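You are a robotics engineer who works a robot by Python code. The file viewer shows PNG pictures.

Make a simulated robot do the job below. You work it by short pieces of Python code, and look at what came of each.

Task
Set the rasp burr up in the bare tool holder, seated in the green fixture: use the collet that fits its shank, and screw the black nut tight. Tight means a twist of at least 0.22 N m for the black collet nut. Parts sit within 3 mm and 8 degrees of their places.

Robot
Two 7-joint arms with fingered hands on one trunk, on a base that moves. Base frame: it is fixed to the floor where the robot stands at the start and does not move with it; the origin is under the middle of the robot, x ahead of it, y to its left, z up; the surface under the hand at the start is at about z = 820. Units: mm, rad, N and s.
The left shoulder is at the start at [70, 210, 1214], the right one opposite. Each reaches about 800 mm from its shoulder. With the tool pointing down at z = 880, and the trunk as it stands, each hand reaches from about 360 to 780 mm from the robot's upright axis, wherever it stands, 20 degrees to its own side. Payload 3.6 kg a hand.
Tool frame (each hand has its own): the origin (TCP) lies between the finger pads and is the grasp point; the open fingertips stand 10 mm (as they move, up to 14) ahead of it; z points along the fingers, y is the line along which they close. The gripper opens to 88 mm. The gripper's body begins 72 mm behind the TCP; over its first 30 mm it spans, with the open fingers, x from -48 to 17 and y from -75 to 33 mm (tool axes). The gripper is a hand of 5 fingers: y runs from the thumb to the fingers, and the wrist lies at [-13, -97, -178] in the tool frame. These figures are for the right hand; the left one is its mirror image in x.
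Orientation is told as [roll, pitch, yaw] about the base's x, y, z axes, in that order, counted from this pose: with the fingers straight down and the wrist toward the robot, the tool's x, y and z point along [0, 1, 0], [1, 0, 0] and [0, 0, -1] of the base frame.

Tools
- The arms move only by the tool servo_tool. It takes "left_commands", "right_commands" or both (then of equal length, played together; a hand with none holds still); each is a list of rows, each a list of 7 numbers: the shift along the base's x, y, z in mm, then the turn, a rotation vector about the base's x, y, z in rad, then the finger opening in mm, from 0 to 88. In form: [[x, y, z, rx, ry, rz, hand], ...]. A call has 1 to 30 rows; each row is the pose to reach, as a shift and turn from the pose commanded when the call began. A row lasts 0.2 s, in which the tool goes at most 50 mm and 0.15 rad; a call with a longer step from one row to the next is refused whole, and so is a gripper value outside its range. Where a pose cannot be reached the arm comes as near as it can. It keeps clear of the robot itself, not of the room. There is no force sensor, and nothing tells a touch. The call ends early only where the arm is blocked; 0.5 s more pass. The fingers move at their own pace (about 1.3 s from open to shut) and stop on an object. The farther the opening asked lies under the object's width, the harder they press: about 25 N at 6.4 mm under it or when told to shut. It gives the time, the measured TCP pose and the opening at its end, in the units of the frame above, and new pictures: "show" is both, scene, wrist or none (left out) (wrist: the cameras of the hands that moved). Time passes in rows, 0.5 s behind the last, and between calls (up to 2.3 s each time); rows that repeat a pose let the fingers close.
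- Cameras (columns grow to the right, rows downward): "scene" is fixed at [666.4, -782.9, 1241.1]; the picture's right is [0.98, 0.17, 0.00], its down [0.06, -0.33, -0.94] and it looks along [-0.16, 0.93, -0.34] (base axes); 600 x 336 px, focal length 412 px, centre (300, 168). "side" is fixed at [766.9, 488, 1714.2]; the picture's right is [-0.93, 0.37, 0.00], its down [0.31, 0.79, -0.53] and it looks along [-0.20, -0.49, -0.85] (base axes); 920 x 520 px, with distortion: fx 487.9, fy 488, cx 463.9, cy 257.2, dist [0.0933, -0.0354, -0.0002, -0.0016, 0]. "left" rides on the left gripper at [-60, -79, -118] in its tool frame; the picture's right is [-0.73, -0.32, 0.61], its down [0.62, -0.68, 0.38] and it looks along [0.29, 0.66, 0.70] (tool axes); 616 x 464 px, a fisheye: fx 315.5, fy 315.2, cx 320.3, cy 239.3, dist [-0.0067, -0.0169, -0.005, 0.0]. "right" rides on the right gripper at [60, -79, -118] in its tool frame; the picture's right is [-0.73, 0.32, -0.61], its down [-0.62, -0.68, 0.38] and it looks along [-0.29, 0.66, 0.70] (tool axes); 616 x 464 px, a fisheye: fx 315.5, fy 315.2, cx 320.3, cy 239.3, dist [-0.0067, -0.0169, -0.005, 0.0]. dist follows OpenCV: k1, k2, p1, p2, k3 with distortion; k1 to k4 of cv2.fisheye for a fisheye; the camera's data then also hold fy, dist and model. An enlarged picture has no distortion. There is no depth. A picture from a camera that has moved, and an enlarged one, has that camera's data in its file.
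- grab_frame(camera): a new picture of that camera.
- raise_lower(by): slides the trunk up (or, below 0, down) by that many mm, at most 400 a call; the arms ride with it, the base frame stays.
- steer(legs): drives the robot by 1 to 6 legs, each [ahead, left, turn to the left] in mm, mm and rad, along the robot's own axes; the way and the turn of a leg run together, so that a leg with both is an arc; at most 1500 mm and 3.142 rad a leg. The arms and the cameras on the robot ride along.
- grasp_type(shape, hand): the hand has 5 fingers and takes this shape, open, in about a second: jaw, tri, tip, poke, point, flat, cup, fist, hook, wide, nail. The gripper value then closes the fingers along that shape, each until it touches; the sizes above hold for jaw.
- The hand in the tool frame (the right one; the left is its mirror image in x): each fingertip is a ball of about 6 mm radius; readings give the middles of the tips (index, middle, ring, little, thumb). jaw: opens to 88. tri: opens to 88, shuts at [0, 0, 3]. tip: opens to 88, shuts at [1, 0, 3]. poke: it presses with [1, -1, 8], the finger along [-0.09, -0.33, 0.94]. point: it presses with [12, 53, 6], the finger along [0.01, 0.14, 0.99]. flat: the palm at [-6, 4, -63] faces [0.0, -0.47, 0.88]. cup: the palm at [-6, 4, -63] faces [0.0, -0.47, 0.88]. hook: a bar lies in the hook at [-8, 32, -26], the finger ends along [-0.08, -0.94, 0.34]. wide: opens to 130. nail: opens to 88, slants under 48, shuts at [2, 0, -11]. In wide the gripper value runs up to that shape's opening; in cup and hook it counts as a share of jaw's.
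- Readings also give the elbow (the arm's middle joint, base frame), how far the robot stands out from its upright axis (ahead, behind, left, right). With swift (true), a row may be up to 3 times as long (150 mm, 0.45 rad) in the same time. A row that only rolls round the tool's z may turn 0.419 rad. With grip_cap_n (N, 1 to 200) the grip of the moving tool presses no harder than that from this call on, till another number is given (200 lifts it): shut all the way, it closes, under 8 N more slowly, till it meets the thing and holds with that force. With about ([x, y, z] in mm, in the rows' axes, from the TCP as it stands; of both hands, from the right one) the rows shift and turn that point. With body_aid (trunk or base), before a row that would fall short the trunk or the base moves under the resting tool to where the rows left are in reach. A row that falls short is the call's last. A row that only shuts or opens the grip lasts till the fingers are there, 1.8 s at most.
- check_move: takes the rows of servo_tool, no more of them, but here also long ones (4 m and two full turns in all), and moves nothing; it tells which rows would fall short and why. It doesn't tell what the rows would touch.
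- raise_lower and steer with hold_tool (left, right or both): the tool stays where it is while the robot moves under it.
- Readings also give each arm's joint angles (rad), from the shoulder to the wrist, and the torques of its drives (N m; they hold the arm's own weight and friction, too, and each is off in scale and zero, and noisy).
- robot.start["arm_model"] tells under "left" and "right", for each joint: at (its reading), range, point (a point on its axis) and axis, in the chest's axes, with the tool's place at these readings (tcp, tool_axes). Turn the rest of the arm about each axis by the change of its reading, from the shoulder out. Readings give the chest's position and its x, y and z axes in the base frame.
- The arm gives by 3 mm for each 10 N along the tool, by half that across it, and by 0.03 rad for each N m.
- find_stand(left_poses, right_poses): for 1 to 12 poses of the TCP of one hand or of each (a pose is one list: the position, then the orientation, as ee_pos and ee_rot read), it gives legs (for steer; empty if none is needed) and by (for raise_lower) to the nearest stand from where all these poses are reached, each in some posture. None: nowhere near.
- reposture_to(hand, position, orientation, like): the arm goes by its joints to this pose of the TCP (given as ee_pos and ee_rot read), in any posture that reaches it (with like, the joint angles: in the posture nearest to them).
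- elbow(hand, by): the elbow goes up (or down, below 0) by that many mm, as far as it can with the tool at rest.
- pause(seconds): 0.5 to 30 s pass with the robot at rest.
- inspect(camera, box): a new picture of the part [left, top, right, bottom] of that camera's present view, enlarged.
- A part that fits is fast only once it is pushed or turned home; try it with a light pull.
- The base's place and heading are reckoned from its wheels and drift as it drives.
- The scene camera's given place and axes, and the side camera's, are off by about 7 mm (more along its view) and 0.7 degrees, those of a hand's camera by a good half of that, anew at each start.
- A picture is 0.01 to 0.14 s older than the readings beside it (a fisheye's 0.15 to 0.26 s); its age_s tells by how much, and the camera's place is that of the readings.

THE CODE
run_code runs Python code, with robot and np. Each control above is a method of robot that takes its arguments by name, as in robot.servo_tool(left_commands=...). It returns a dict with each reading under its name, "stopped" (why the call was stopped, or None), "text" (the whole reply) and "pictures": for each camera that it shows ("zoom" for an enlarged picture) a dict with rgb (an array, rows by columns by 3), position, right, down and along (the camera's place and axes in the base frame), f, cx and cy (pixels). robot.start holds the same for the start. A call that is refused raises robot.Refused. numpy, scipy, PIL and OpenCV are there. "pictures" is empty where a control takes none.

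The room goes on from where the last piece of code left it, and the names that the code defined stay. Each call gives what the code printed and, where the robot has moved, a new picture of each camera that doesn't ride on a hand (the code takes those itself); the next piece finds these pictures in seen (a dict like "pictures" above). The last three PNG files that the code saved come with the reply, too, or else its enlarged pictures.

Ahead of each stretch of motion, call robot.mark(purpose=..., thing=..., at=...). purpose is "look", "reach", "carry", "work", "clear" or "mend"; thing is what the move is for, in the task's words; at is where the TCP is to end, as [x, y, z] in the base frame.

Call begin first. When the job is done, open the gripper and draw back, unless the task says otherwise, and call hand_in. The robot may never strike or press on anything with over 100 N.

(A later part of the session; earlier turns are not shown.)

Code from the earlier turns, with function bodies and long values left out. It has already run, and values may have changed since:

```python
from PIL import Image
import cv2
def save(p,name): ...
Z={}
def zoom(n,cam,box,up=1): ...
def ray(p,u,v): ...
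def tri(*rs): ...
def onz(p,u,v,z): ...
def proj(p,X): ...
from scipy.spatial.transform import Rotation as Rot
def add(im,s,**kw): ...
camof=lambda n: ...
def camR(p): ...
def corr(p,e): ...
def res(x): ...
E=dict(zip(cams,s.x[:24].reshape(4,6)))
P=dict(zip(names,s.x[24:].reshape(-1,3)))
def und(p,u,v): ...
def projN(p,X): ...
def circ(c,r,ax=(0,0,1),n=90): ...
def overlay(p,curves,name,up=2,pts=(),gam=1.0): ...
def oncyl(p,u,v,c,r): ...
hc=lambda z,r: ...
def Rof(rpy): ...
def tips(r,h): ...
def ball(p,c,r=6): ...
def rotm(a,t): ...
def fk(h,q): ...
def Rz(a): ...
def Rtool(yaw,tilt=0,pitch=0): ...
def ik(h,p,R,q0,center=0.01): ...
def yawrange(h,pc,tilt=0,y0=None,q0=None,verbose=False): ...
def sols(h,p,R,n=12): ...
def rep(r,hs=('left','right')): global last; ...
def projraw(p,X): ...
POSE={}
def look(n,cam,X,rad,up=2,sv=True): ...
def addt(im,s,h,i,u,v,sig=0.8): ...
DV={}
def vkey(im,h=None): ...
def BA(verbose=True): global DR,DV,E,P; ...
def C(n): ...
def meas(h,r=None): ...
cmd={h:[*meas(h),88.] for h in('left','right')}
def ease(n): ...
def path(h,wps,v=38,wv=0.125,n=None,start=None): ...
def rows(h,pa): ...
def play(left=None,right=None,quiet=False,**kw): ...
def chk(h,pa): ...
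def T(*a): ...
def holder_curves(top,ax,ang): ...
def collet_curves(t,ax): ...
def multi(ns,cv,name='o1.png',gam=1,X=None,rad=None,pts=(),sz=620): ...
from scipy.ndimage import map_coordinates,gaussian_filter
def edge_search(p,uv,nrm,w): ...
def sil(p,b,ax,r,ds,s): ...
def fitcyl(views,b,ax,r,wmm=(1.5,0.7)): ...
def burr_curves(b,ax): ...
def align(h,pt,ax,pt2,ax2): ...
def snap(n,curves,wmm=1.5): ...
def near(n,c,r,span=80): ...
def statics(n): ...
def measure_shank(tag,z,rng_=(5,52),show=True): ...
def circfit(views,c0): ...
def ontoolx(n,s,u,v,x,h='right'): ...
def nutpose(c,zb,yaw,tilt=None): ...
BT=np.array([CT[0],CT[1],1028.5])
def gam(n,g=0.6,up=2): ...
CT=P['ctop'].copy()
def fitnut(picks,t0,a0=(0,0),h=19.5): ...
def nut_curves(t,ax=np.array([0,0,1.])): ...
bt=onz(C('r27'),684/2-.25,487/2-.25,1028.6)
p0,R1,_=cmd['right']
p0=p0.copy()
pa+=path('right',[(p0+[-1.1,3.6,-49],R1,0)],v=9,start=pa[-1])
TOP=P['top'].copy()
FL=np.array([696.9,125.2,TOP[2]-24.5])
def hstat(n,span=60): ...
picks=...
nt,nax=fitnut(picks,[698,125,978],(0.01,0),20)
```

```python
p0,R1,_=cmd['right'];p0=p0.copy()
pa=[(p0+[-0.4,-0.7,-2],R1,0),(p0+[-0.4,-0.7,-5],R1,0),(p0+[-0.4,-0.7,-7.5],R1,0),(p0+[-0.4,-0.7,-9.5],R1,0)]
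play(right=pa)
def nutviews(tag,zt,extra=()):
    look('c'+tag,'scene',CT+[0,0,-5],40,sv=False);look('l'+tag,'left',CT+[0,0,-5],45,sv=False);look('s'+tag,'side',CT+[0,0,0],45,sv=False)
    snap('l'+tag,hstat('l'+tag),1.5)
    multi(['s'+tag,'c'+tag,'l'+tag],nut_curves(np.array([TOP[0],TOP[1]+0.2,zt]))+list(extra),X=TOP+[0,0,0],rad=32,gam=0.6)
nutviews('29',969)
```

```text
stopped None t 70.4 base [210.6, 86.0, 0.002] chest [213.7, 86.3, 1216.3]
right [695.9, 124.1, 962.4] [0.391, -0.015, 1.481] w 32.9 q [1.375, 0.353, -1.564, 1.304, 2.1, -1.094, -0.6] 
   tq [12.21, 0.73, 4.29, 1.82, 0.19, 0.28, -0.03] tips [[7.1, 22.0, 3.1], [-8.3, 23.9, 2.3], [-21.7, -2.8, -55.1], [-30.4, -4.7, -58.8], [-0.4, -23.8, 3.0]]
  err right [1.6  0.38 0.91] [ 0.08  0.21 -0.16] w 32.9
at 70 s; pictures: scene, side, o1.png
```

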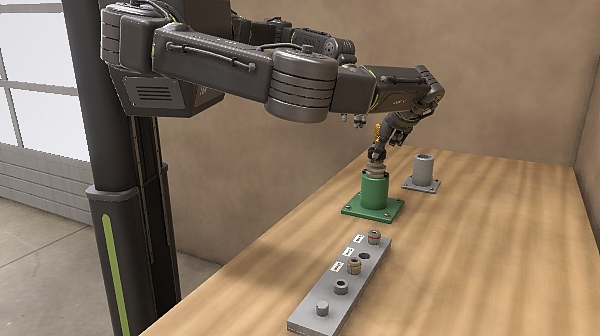

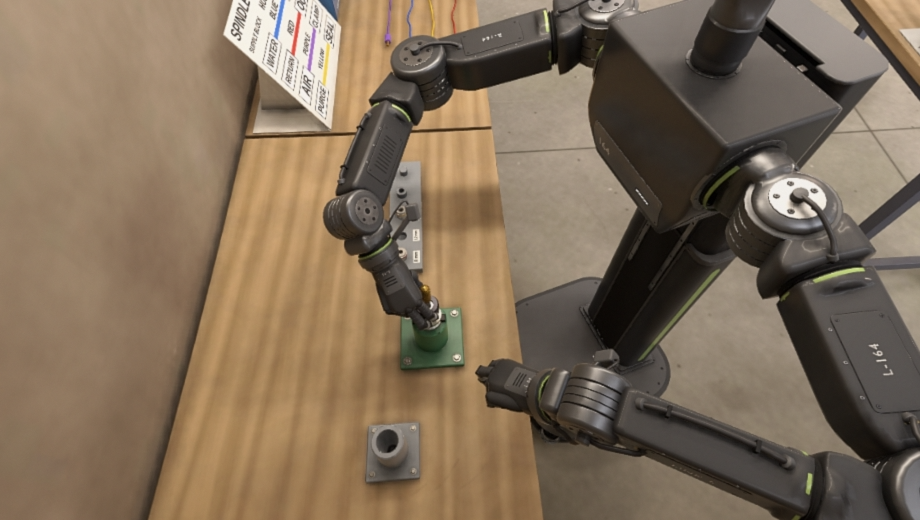

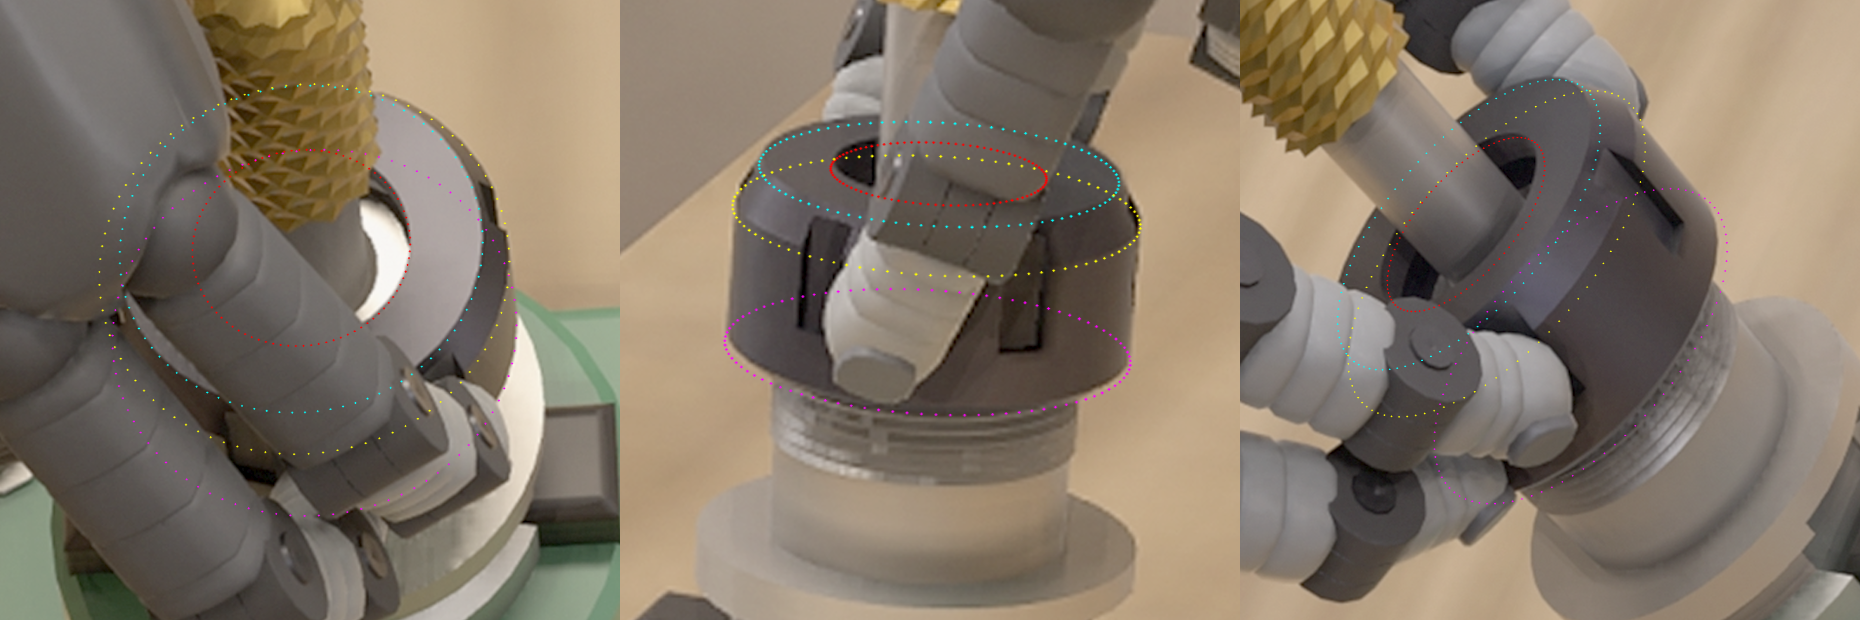

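```python
p0,R1,_=cmd['right'];p0=p0.copy()
pa=[(p0+[-0.1,0,-2.5],R1,0),(p0+[-0.2,0,-4.5],R1,0)]
play(right=pa)
nutviews('30',965)
```

```text
stopped None t 71.1 base [210.6, 86.0, 0.002] chest [213.4, 86.3, 1216.4]
right [695.5, 123.8, 958.5] [0.388, -0.014, 1.48] w 33.2 q [1.368, 0.353, -1.564, 1.3, 2.096, -1.093, -0.606] 
   tq [10.77, 0.43, 3.15, 1.82, 0.01, -0.05, -0.13] tips [[7.1, 22.0, 3.1], [-8.3, 23.9, 2.3], [-21.7, -2.8, -55.1], [-30.4, -4.7, -58.8], [-0.4, -23.8, 3.0]]
  err right [1.4  0.08 1.51] [ 0.01  0.04 -0.22] w 33.2
at 71 s; pictures: scene, side, o1.png
```

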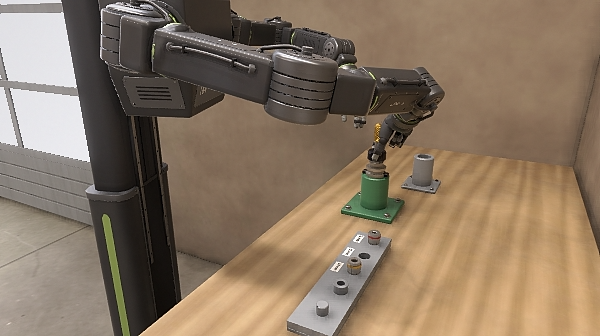

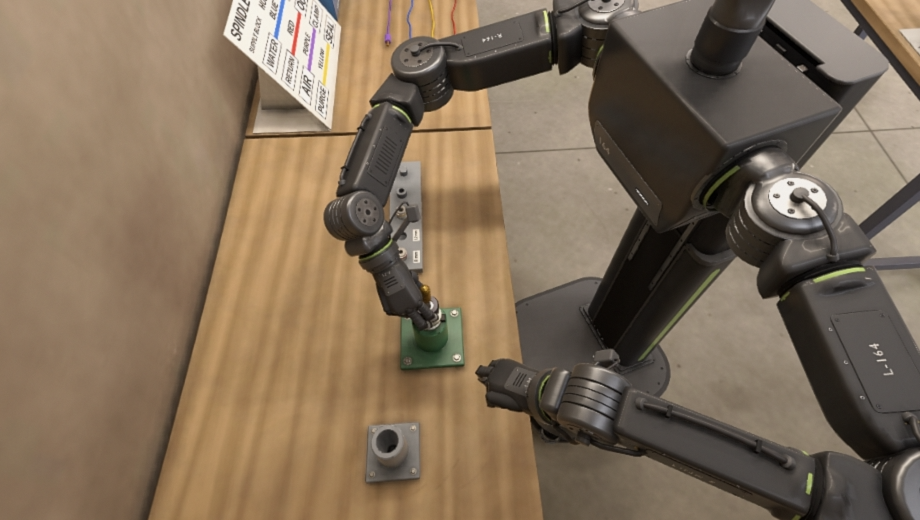

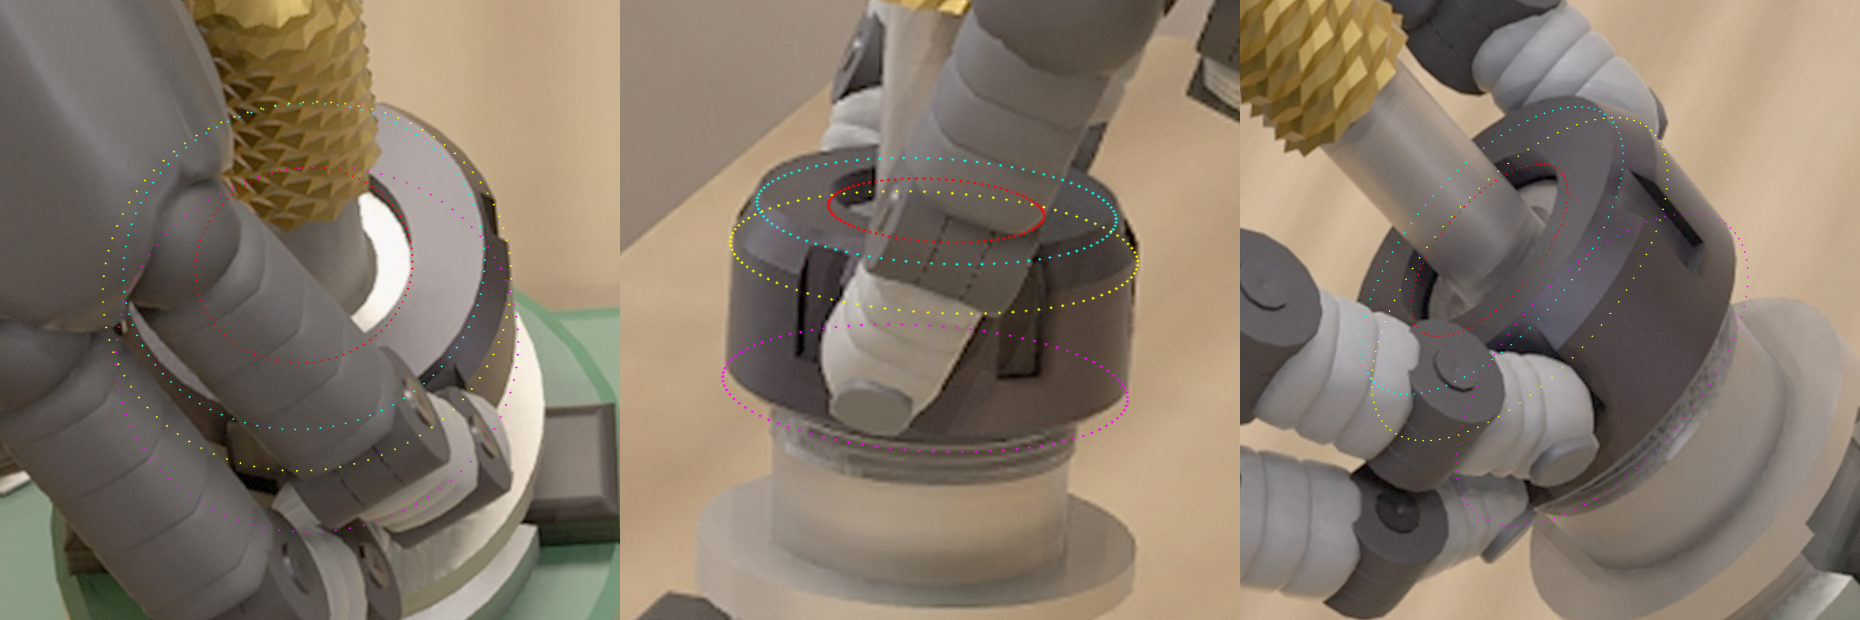

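```python
tp_=tips(last,'right')
ims=[]
for n in['s30','c30','l30']:
    p=C(n);multi([n],[ball(p,tp_[i]) for i in(0,1,4)],name='o2.png',X=TOP+[0,0,5],rad=36,gam=0.6);ims.append(np.array(Image.open('o2.png')))
Image.fromarray(np.hstack(ims)).save('o2.png')
def intool(n,s,u,v,zh):
    p,R=meas('right',POSE[n]);q=corr(Z[n],E['right']);X=onz(q,(u+.5)/s-.5,(v+.5)/s-.5,p[2]+zh);yaw=POSE[n]['right_ee_rot'][2];return (X-p)@Rz(yaw)
print(intool('r26',2,732,413,6.5),intool('r27',2,685,534,6.5))
for k in DV:
    if k[0]=='right': print(k,DV[k][:3],np.degrees(DV[k][3:]))
print(E['right'][:3],np.degrees(E['right'][3:]))
```

```text
[ 0.8  -4.05  6.5 ] [ 0.31 -2.19  6.5 ]
('right', 0.0) [-0.05 -0.13  0.1 ] [0.1  0.14 0.02]
('right', 2.6) [ 0.12  0.63 -0.32] [ 0.11 -0.1   0.01]
('right', 24.5) [ 0.01 -0.39 -1.52] [-0.06 -0.05 -0.21]
('right', 26.5) [0.69 0.04 0.01] [-0.02  0.01  0.03]
('right', 31.8) [-0.11 -0.49 -0.02] [-0.24  0.22 -0.  ]
('right', 34.9) [-0.13  0.1  -0.59] [0.01 0.   0.02]
('right', 39.3) [ 0.21 -0.1   0.28] [-0.02  0.01  0.02]
('right', 45.5) [ 0.11 -1.4   0.48] [-0.06 -0.04 -0.03]
('right', 46.8) [ 0.82 -0.48  0.16] [-0.01 -0.05  0.04]
('right', 57.6) [-0.56  0.27 -0.04] [-0.    0.01 -0.02]
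('right', 65.3) [-1.03  1.39  0.  ] [ 0.05  0.01 -0.03]
('right', 66.8) [-0.1   2.22 -0.02] [0.21 0.02 0.03]
[-1.8  -0.47 -5.64] [ 0.06 -0.1   0.04]
at 71 s; pictures: o2.png
```

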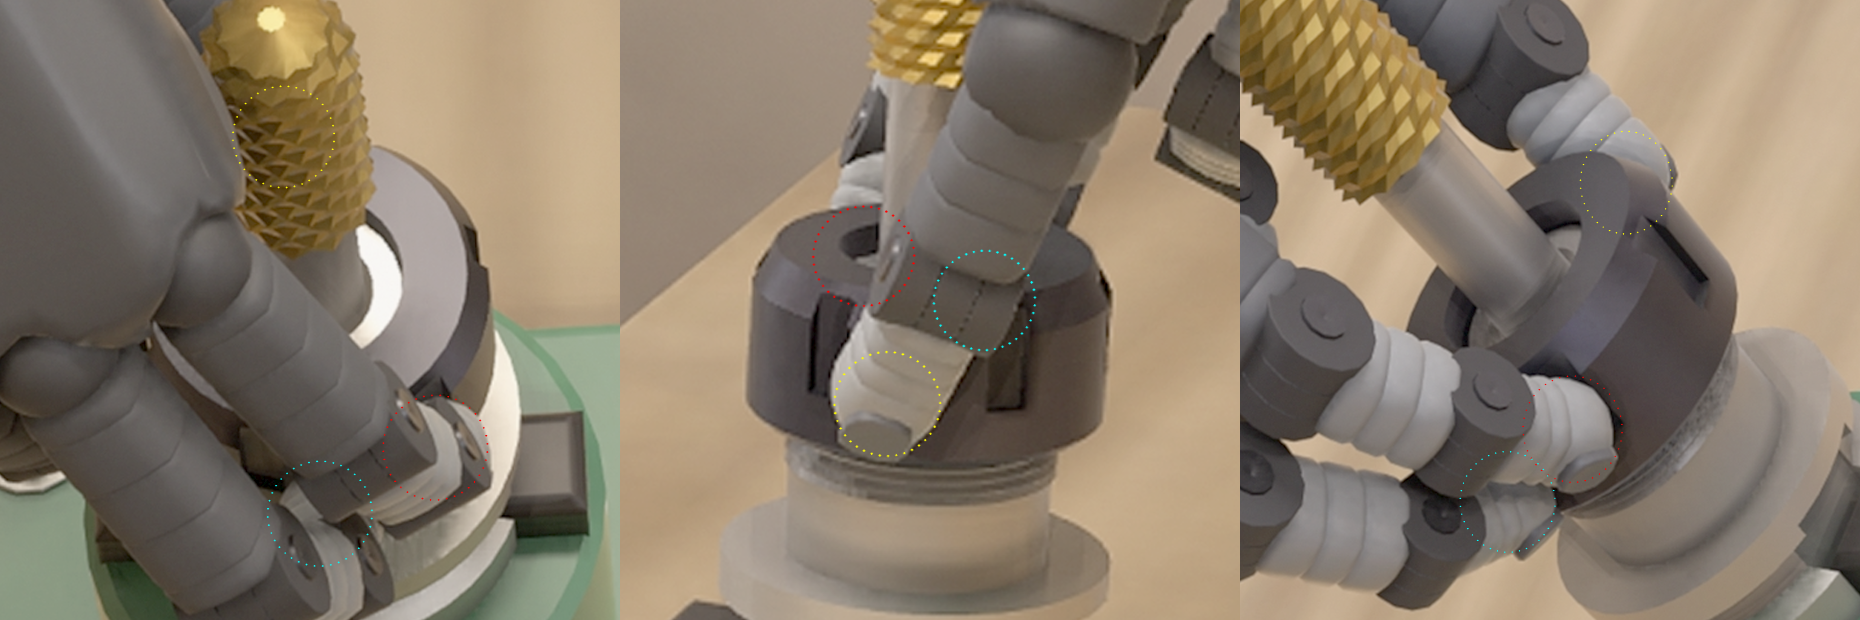

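```python
A=np.array([697.3,125.0,0])
look('l30p','left',BT+[0,0,0],35,sv=False);look('s30p','side',BT,35,sv=False);look('r30p','right',BT,25,sv=False)
multi(['l30p','s30p','r30p'],[],X=BT,rad=26,gam=0.6)
def turn(a,dz,dxy=(0,0),n=None,w=0,Acmd=None,start=None):
    p0,R0_,_=start or cmd['right'];n=n or int(np.ceil(abs(a)/0.108));out=[]
    for s in ease(n):
        R=Rz(a*s);c=np.array([Acmd[0],Acmd[1],p0[2]]);out.append((c+R@(p0-c)+s*np.array([dxy[0],dxy[1],dz]),R@R0_,w))
    return out
pa=turn(np.radians(-125),-1.3,(1.0,-0.3),Acmd=A-[1.4,0.2,0]);print(len(pa));chk('right',pa)
```

```text
21
every row is in reach
right fingertips at the last pose, as now bent (base frame): [[719.0, 118.0, 956.0], [712.0, 106.0, 950.0], [669.0, 98.0, 999.0], [660.0, 91.0, 999.0], [680.0, 143.0, 953.0]]
at 71 s; pictures: scene, side, o1.png
```

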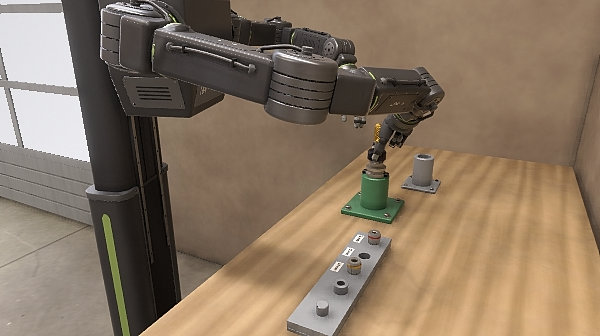

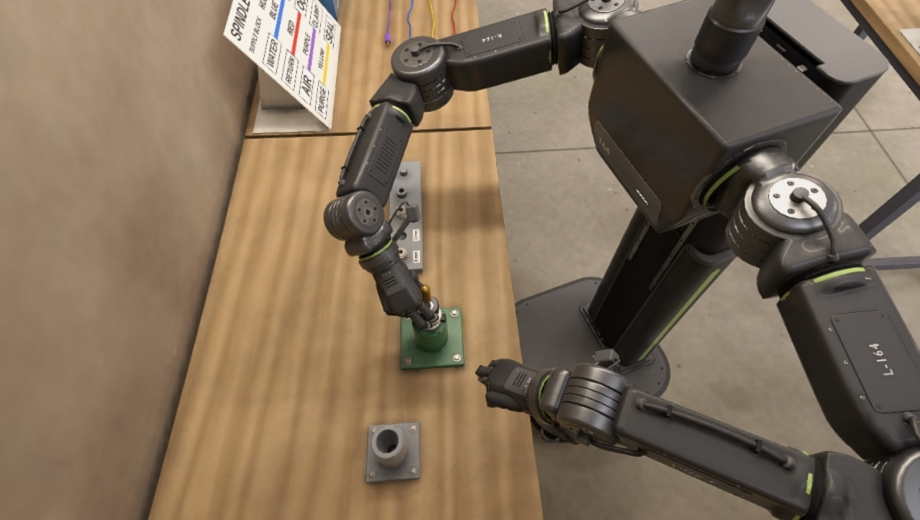

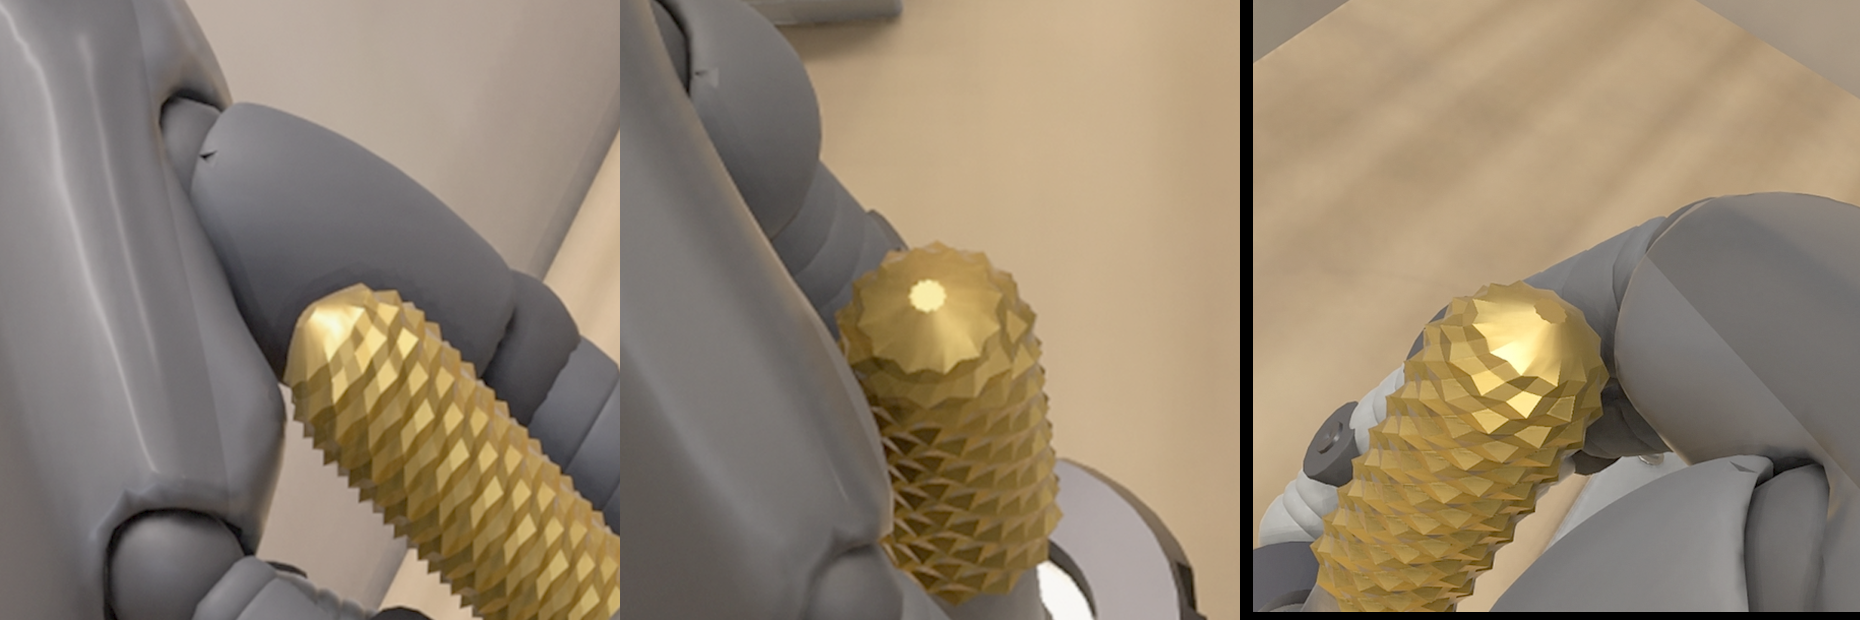

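```python
def lean(pa,d,f0=0.1,f1=0.6):
    out=[]
    for i,(p,R,w) in enumerate(pa):
        g=np.clip(((i+1)/len(pa)-f0)/(f1-f0),0,1);R2=R@rotm(np.array([0,1.,0]),d*g);v=np.array([0,0,2.8]);out.append((p+R@v-R2@v,R2,w))
    return out
pa=lean(pa,np.radians(3))
robot.mark(purpose='work',thing='black collet nut',at=pa[-1][0].tolist())
play(right=pa)
nutviews('31',966)
look('r31','right',CT+[0,0,15],60,sv=False);gam('r31')
```

```text
stopped None t 76.0 base [210.5, 86.0, 0.002] chest [212.2, 86.2, 1213.1]
right [699.3, 126.2, 957.6] [0.441, -0.018, -0.697] w 35.4 q [1.791, 0.087, -2.114, 1.93, 0.888, -1.419, 2.887] 
   tq [8.63, 0.58, 2.6, 0.88, -0.04, -0.01, -0.08] tips [[5.4, 22.7, 2.9], [-7.1, 24.1, 3.4], [-21.7, -2.8, -55.1], [-30.4, -4.7, -58.8], [0.2, -23.8, 1.4]]
  err right [ 2.33 -0.29  1.97] [-0.09 -0.23  0.05] w 35.4
at 76 s; pictures: scene, side, o1.png, r31.png
```

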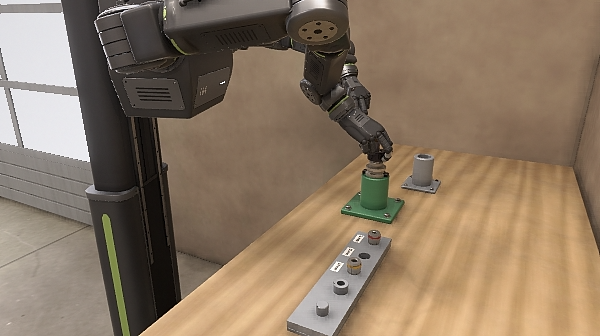

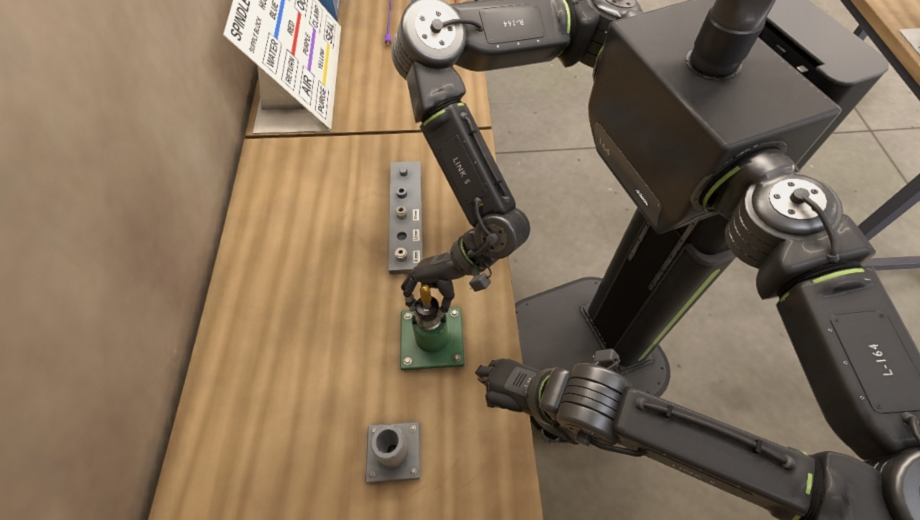

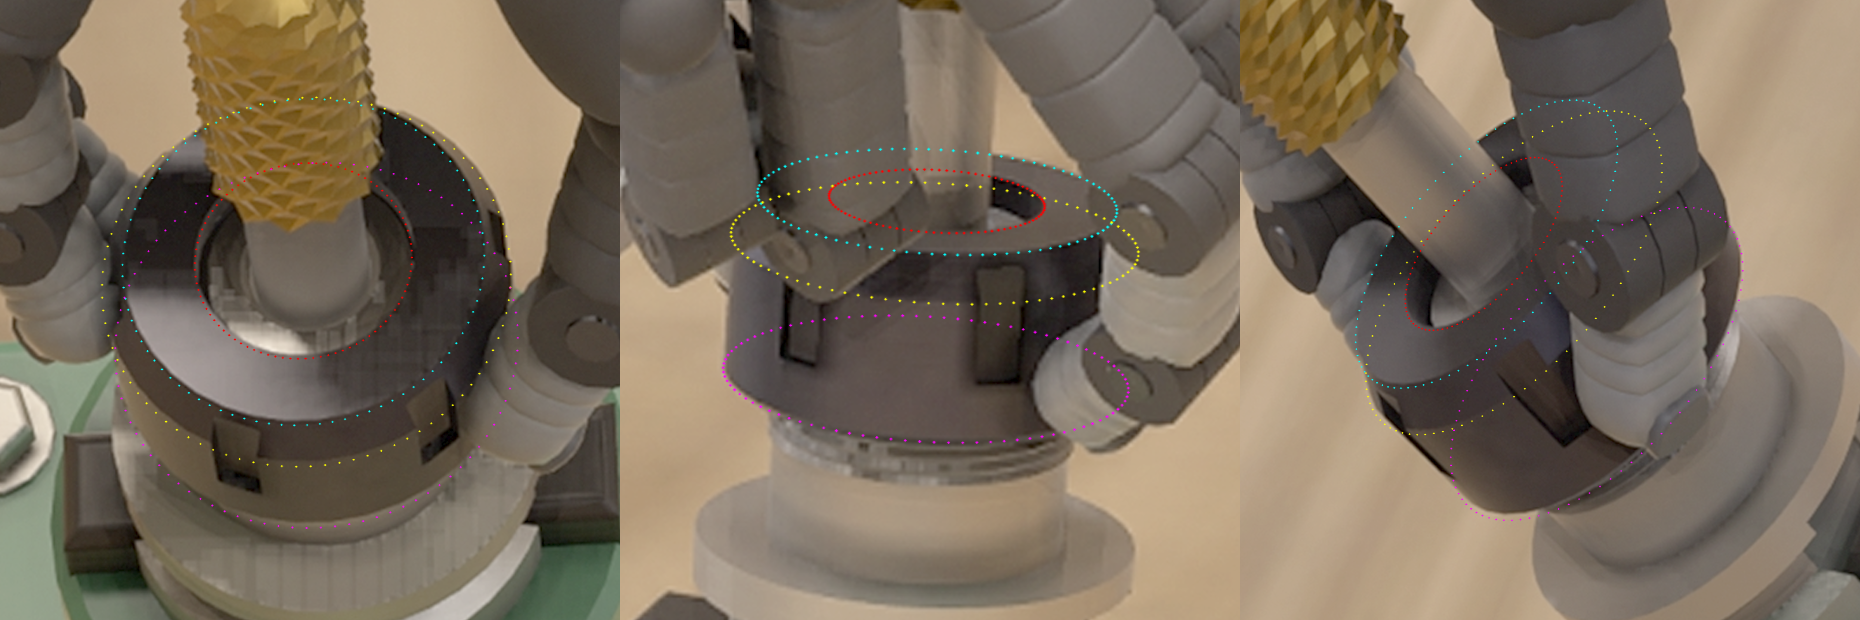

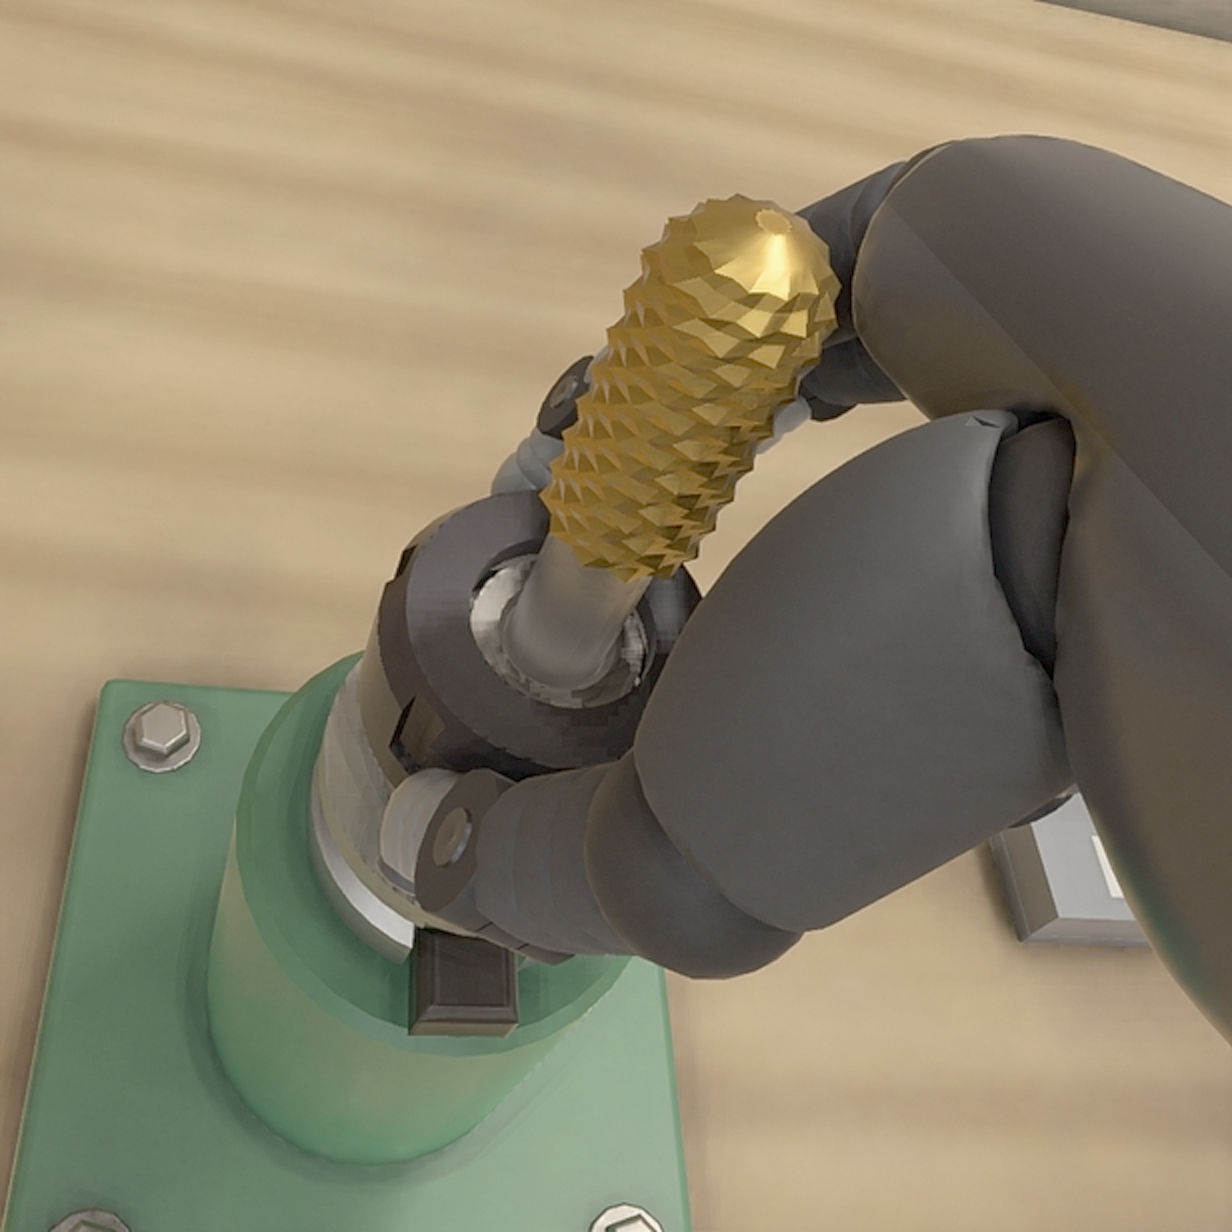

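```python
def unwrap(n,a0,a1,z0=936,z1=968,r=21,ppm=14):
    p=C(n);a=np.radians(np.arange(a0,a1,0.25));z=np.arange(z1,z0,-1/ppm)
    aa,zz=np.meshgrid(a,z);X=np.c_[A[0]+0.1+r*np.cos(aa).ravel(),A[1]+r*np.sin(aa).ravel(),zz.ravel()];uv=projN(p,X).astype(np.float32)
    im=cv2.remap(np.ascontiguousarray(p['rgb']),uv[:,0].reshape(aa.shape),uv[:,1].reshape(aa.shape),cv2.INTER_CUBIC);im=(255*(im/255.)**0.55).astype(np.uint8)
    for d in range(int(np.ceil(a0/10))*10,a1,10):
        x=int((d-a0)*4);cv2.line(im,(x,0),(x,12),(255,255,0),1)
        if d%20==0: cv2.putText(im,str(d),(x-14,26),0,0.45,(255,255,0),1)
    for zz_ in range(z0+2,z1,2):
        y=int((z1-zz_)*ppm);cv2.line(im,(0,y),(8,y),(0,255,255),1);cv2.putText(im,str(zz_),(10,y+4),0,0.4,(0,255,255),1)
    cv2.putText(im,n,(60,im.shape[0]-8),0,0.7,(255,0,0),2)
    return im
def bottomz(n,angs=np.arange(245,292,1.5)):
    p=C(n);z=np.arange(941,950,0.05);out=[]
    g=gaussian_filter(p['rgb'].astype(float).mean(2),0.7)
    for a in np.radians(angs):
        uv=projN(p,np.c_[np.full(len(z),A[0]+21*np.cos(a)),np.full(len(z),A[1]+21*np.sin(a)),z]);v=map_coordinates(g,[uv[:,1],uv[:,0]],order=3)
        out.append(v)
    return z,np.mean(out,0)
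def cmpnut(ns,a0=200,a1=340,name='o1.png'): Image.fromarray(np.hstack([unwrap(n,a0,a1) for n in ns])).save(name)
cmpnut(['c29','c30','c31'])
TILT=np.radians(27)
def gpose(yaw,zb,err): 
    p,R=nutpose(A,zb-1.1,yaw,TILT);return p-np.array(err),R
def swing(y1,zb,err,w=55,n=None):
    p0,R0_,_=cmd['right'];y0=np.arctan2(R0_[1,1],R0_[0,1]);n=n or int(np.ceil(abs(y1-y0)/0.113))
    pe,Re=gpose(y1,zb,err);pa0,Ra0=gpose(y0,zb,err);dp=p0-pa0;dr=Rot.from_matrix(Ra0.T@R0_).as_rotvec();out=[(p0,R0_,w)]
    for s in ease(n):
        p,R=gpose(y0+(y1-y0)*s,zb,err);g=max(0,1-3*s);out.append((p+dp*g,R@Rot.from_rotvec(dr*g).as_matrix(),w))
    return out
pa=swing(np.radians(95),946.2,[1.2,0.1,0.8]);print(len(pa),pa[0][0],pa[-1][0]);chk('right',pa)
```

```text
22 [696.97 126.49 955.63] [697.49 125.02 957.9 ]
every row is in reach
right fingertips at the last pose, as now bent (base frame): [[689.0, 147.0, 958.0], [700.0, 149.0, 952.0], [741.0, 126.0, 997.0], [752.0, 125.0, 996.0], [699.0, 101.0, 956.0]]
at 76 s; pictures: scene, side, o1.png
```

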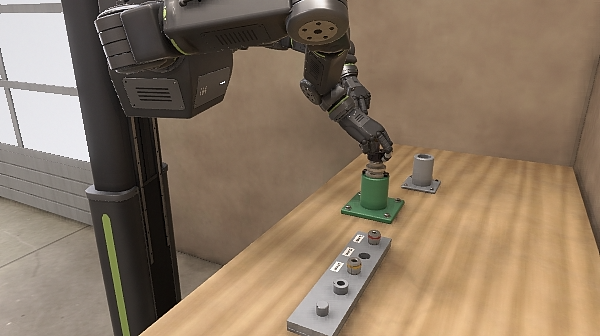

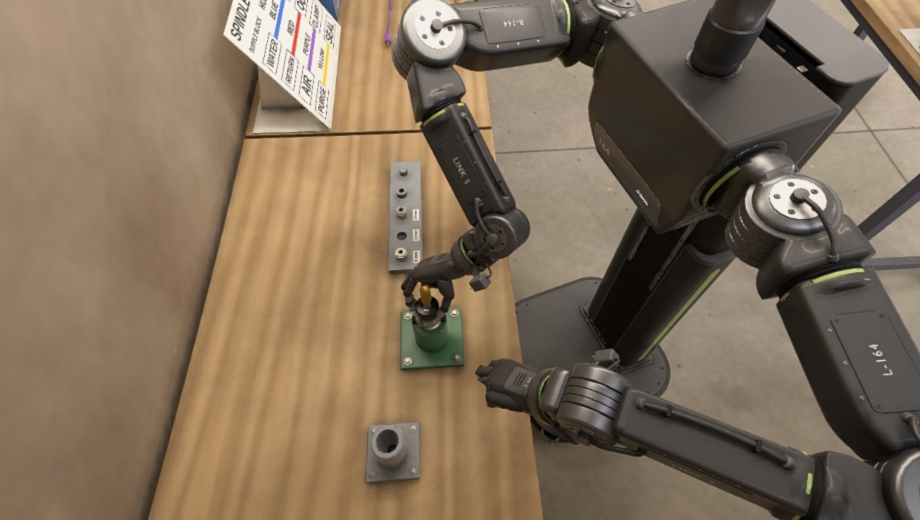

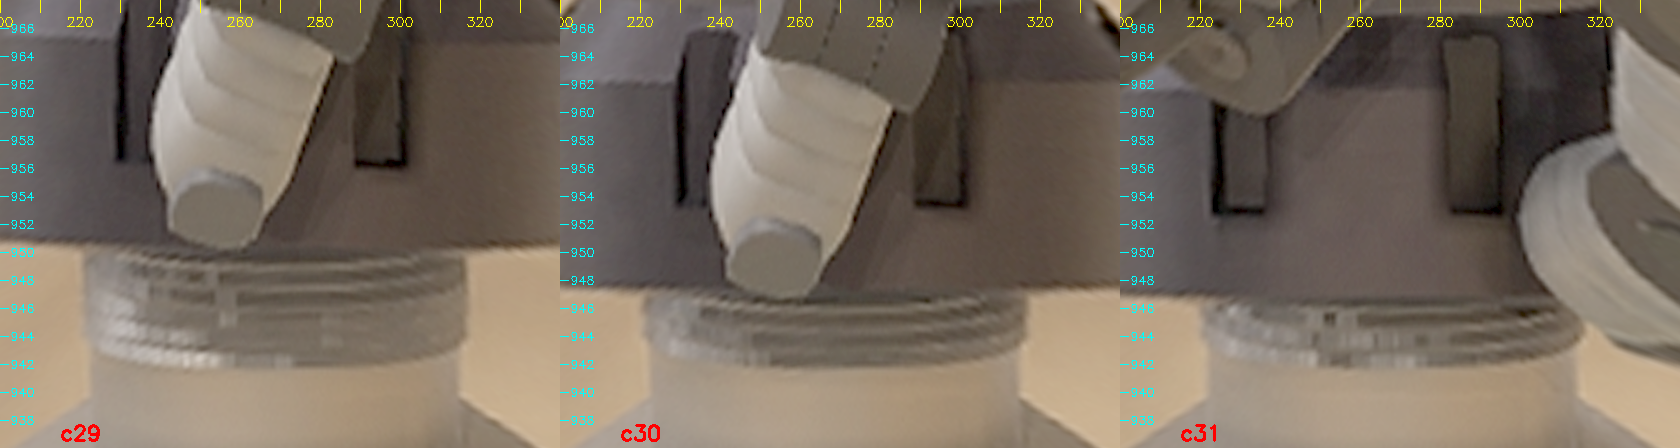

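```python
robot.mark(purpose='work',thing='black collet nut',at=pa[-1][0].tolist())
pa+=[(pa[-1][0],pa[-1][1],0)]
play(right=pa,grip_cap_n=12)
def cview(tag): look('c'+tag,'scene',CT+[0,0,-8],32,sv=False)
cview('32')
look('r32','right',CT+[0,0,15],60,sv=False);gam('r32')
st2=turn(np.radians(-130),-0.6,(0,0),Acmd=A-[1.2,0.1,0]);print(len(st2));chk('right',st2)
cmpnut(['c31','c32'])
```

```text
stopped None t 83.7 base [210.5, 86.0, 0.002] chest [212.7, 86.2, 1213.5]
right [697.7, 125.8, 957.7] [0.477, 0.005, 1.66] w 36.2 q [1.716, 0.082, -2.29, 1.038, -0.157, 1.134, 1.99] 
   tq [13.3, 1.29, 2.88, -3.48, 0.23, 0.12, -0.16] tips [[7.1, 21.8, 3.2], [-7.4, 22.9, 2.7], [-21.4, -6.5, -51.7], [-30.2, -6.9, -56.0], [0.7, -27.0, 3.0]]
  err right [ 0.21  0.78 -0.2 ] [-0.31  0.3   0.11] w 36.2
22
every row is in reach
right fingertips at the last pose, as now bent (base frame): [[718.0, 117.0, 958.0], [711.0, 107.0, 951.0], [666.0, 93.0, 994.0], [660.0, 85.0, 994.0], [675.0, 140.0, 956.0]]
at 84 s; pictures: scene, side, r32.png, o1.png
```

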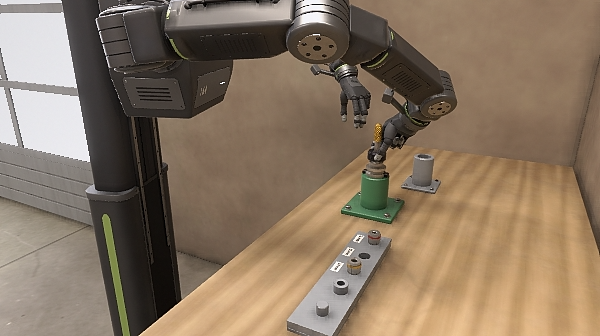

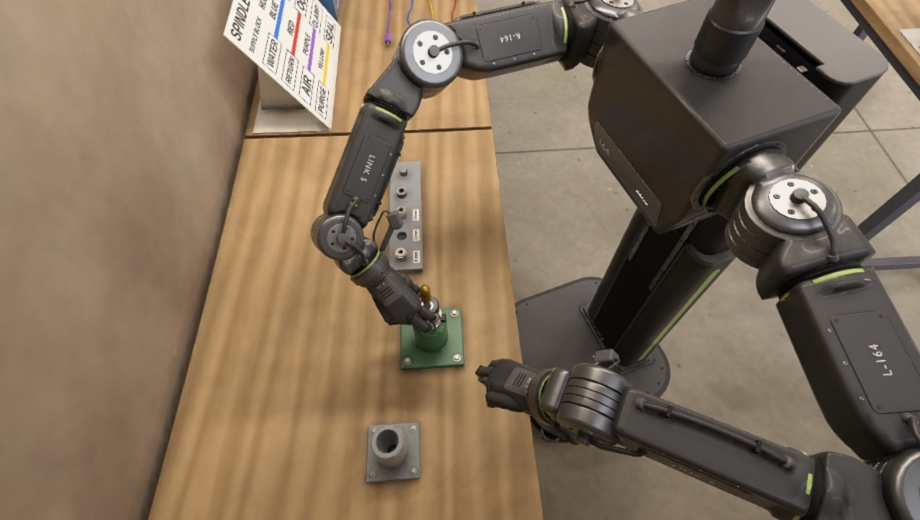

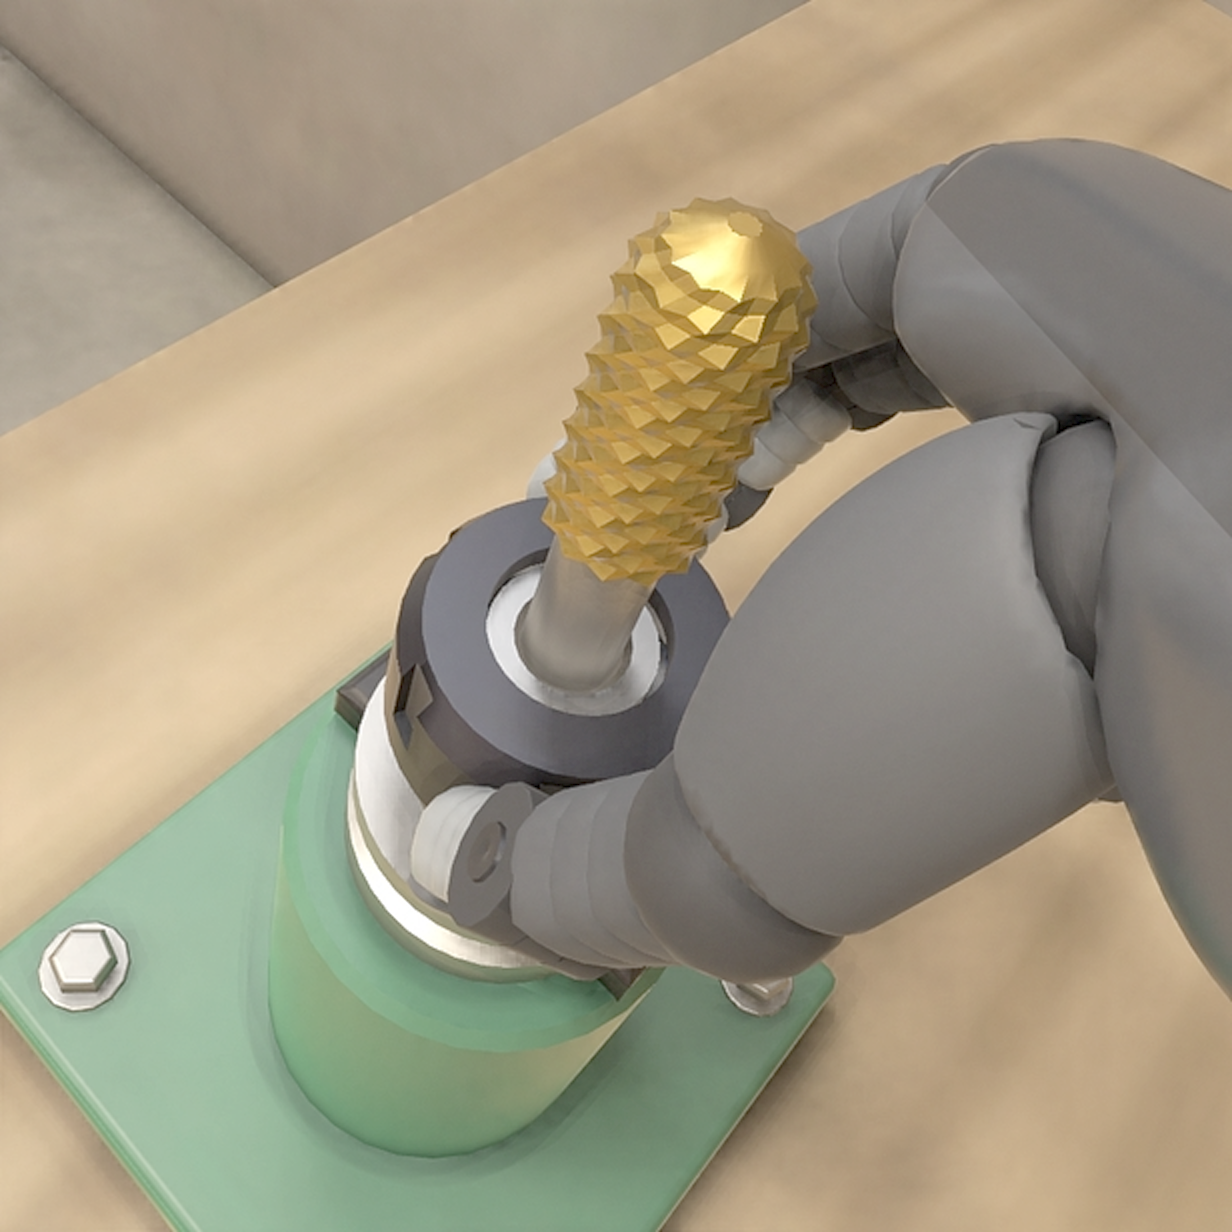

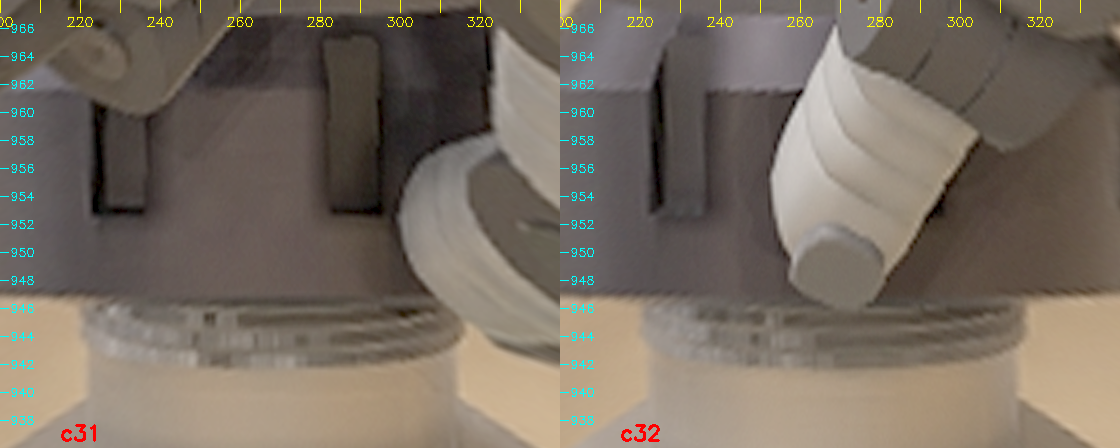

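```python
st2=turn(np.radians(-130),-0.9,(-1.0,0.8),Acmd=A-[0.5,0.9,0])
robot.mark(purpose='work',thing='black collet nut',at=st2[-1][0].tolist())
play(right=st2)
cview('33');cmpnut(['c31','c33'])
nutviews('33v',965.5)
cmpnut(['c31','c33'],name='o2.png')
```

```text
stopped None t 88.6 base [210.6, 86.0, 0.002] chest [212.9, 87.8, 1213.2]
right [696.5, 123.0, 957.0] [0.465, 0.003, -0.613] w 34.4 q [1.778, 0.157, -2.108, 1.984, 0.808, -1.368, 2.84] 
   tq [10.3, 1.09, 2.73, 0.56, -0.1, -0.44, -0.13] tips [[7.1, 21.8, 3.2], [-7.4, 22.9, 2.7], [-20.7, -3.7, -55.2], [-31.3, -4.8, -59.3], [0.4, -25.3, 1.9]]
  err right [ 0.44 -0.78 -0.  ] [-0.19  0.35 -0.12] w 34.4
at 89 s; pictures: scene, side, o1.png, o2.png
```

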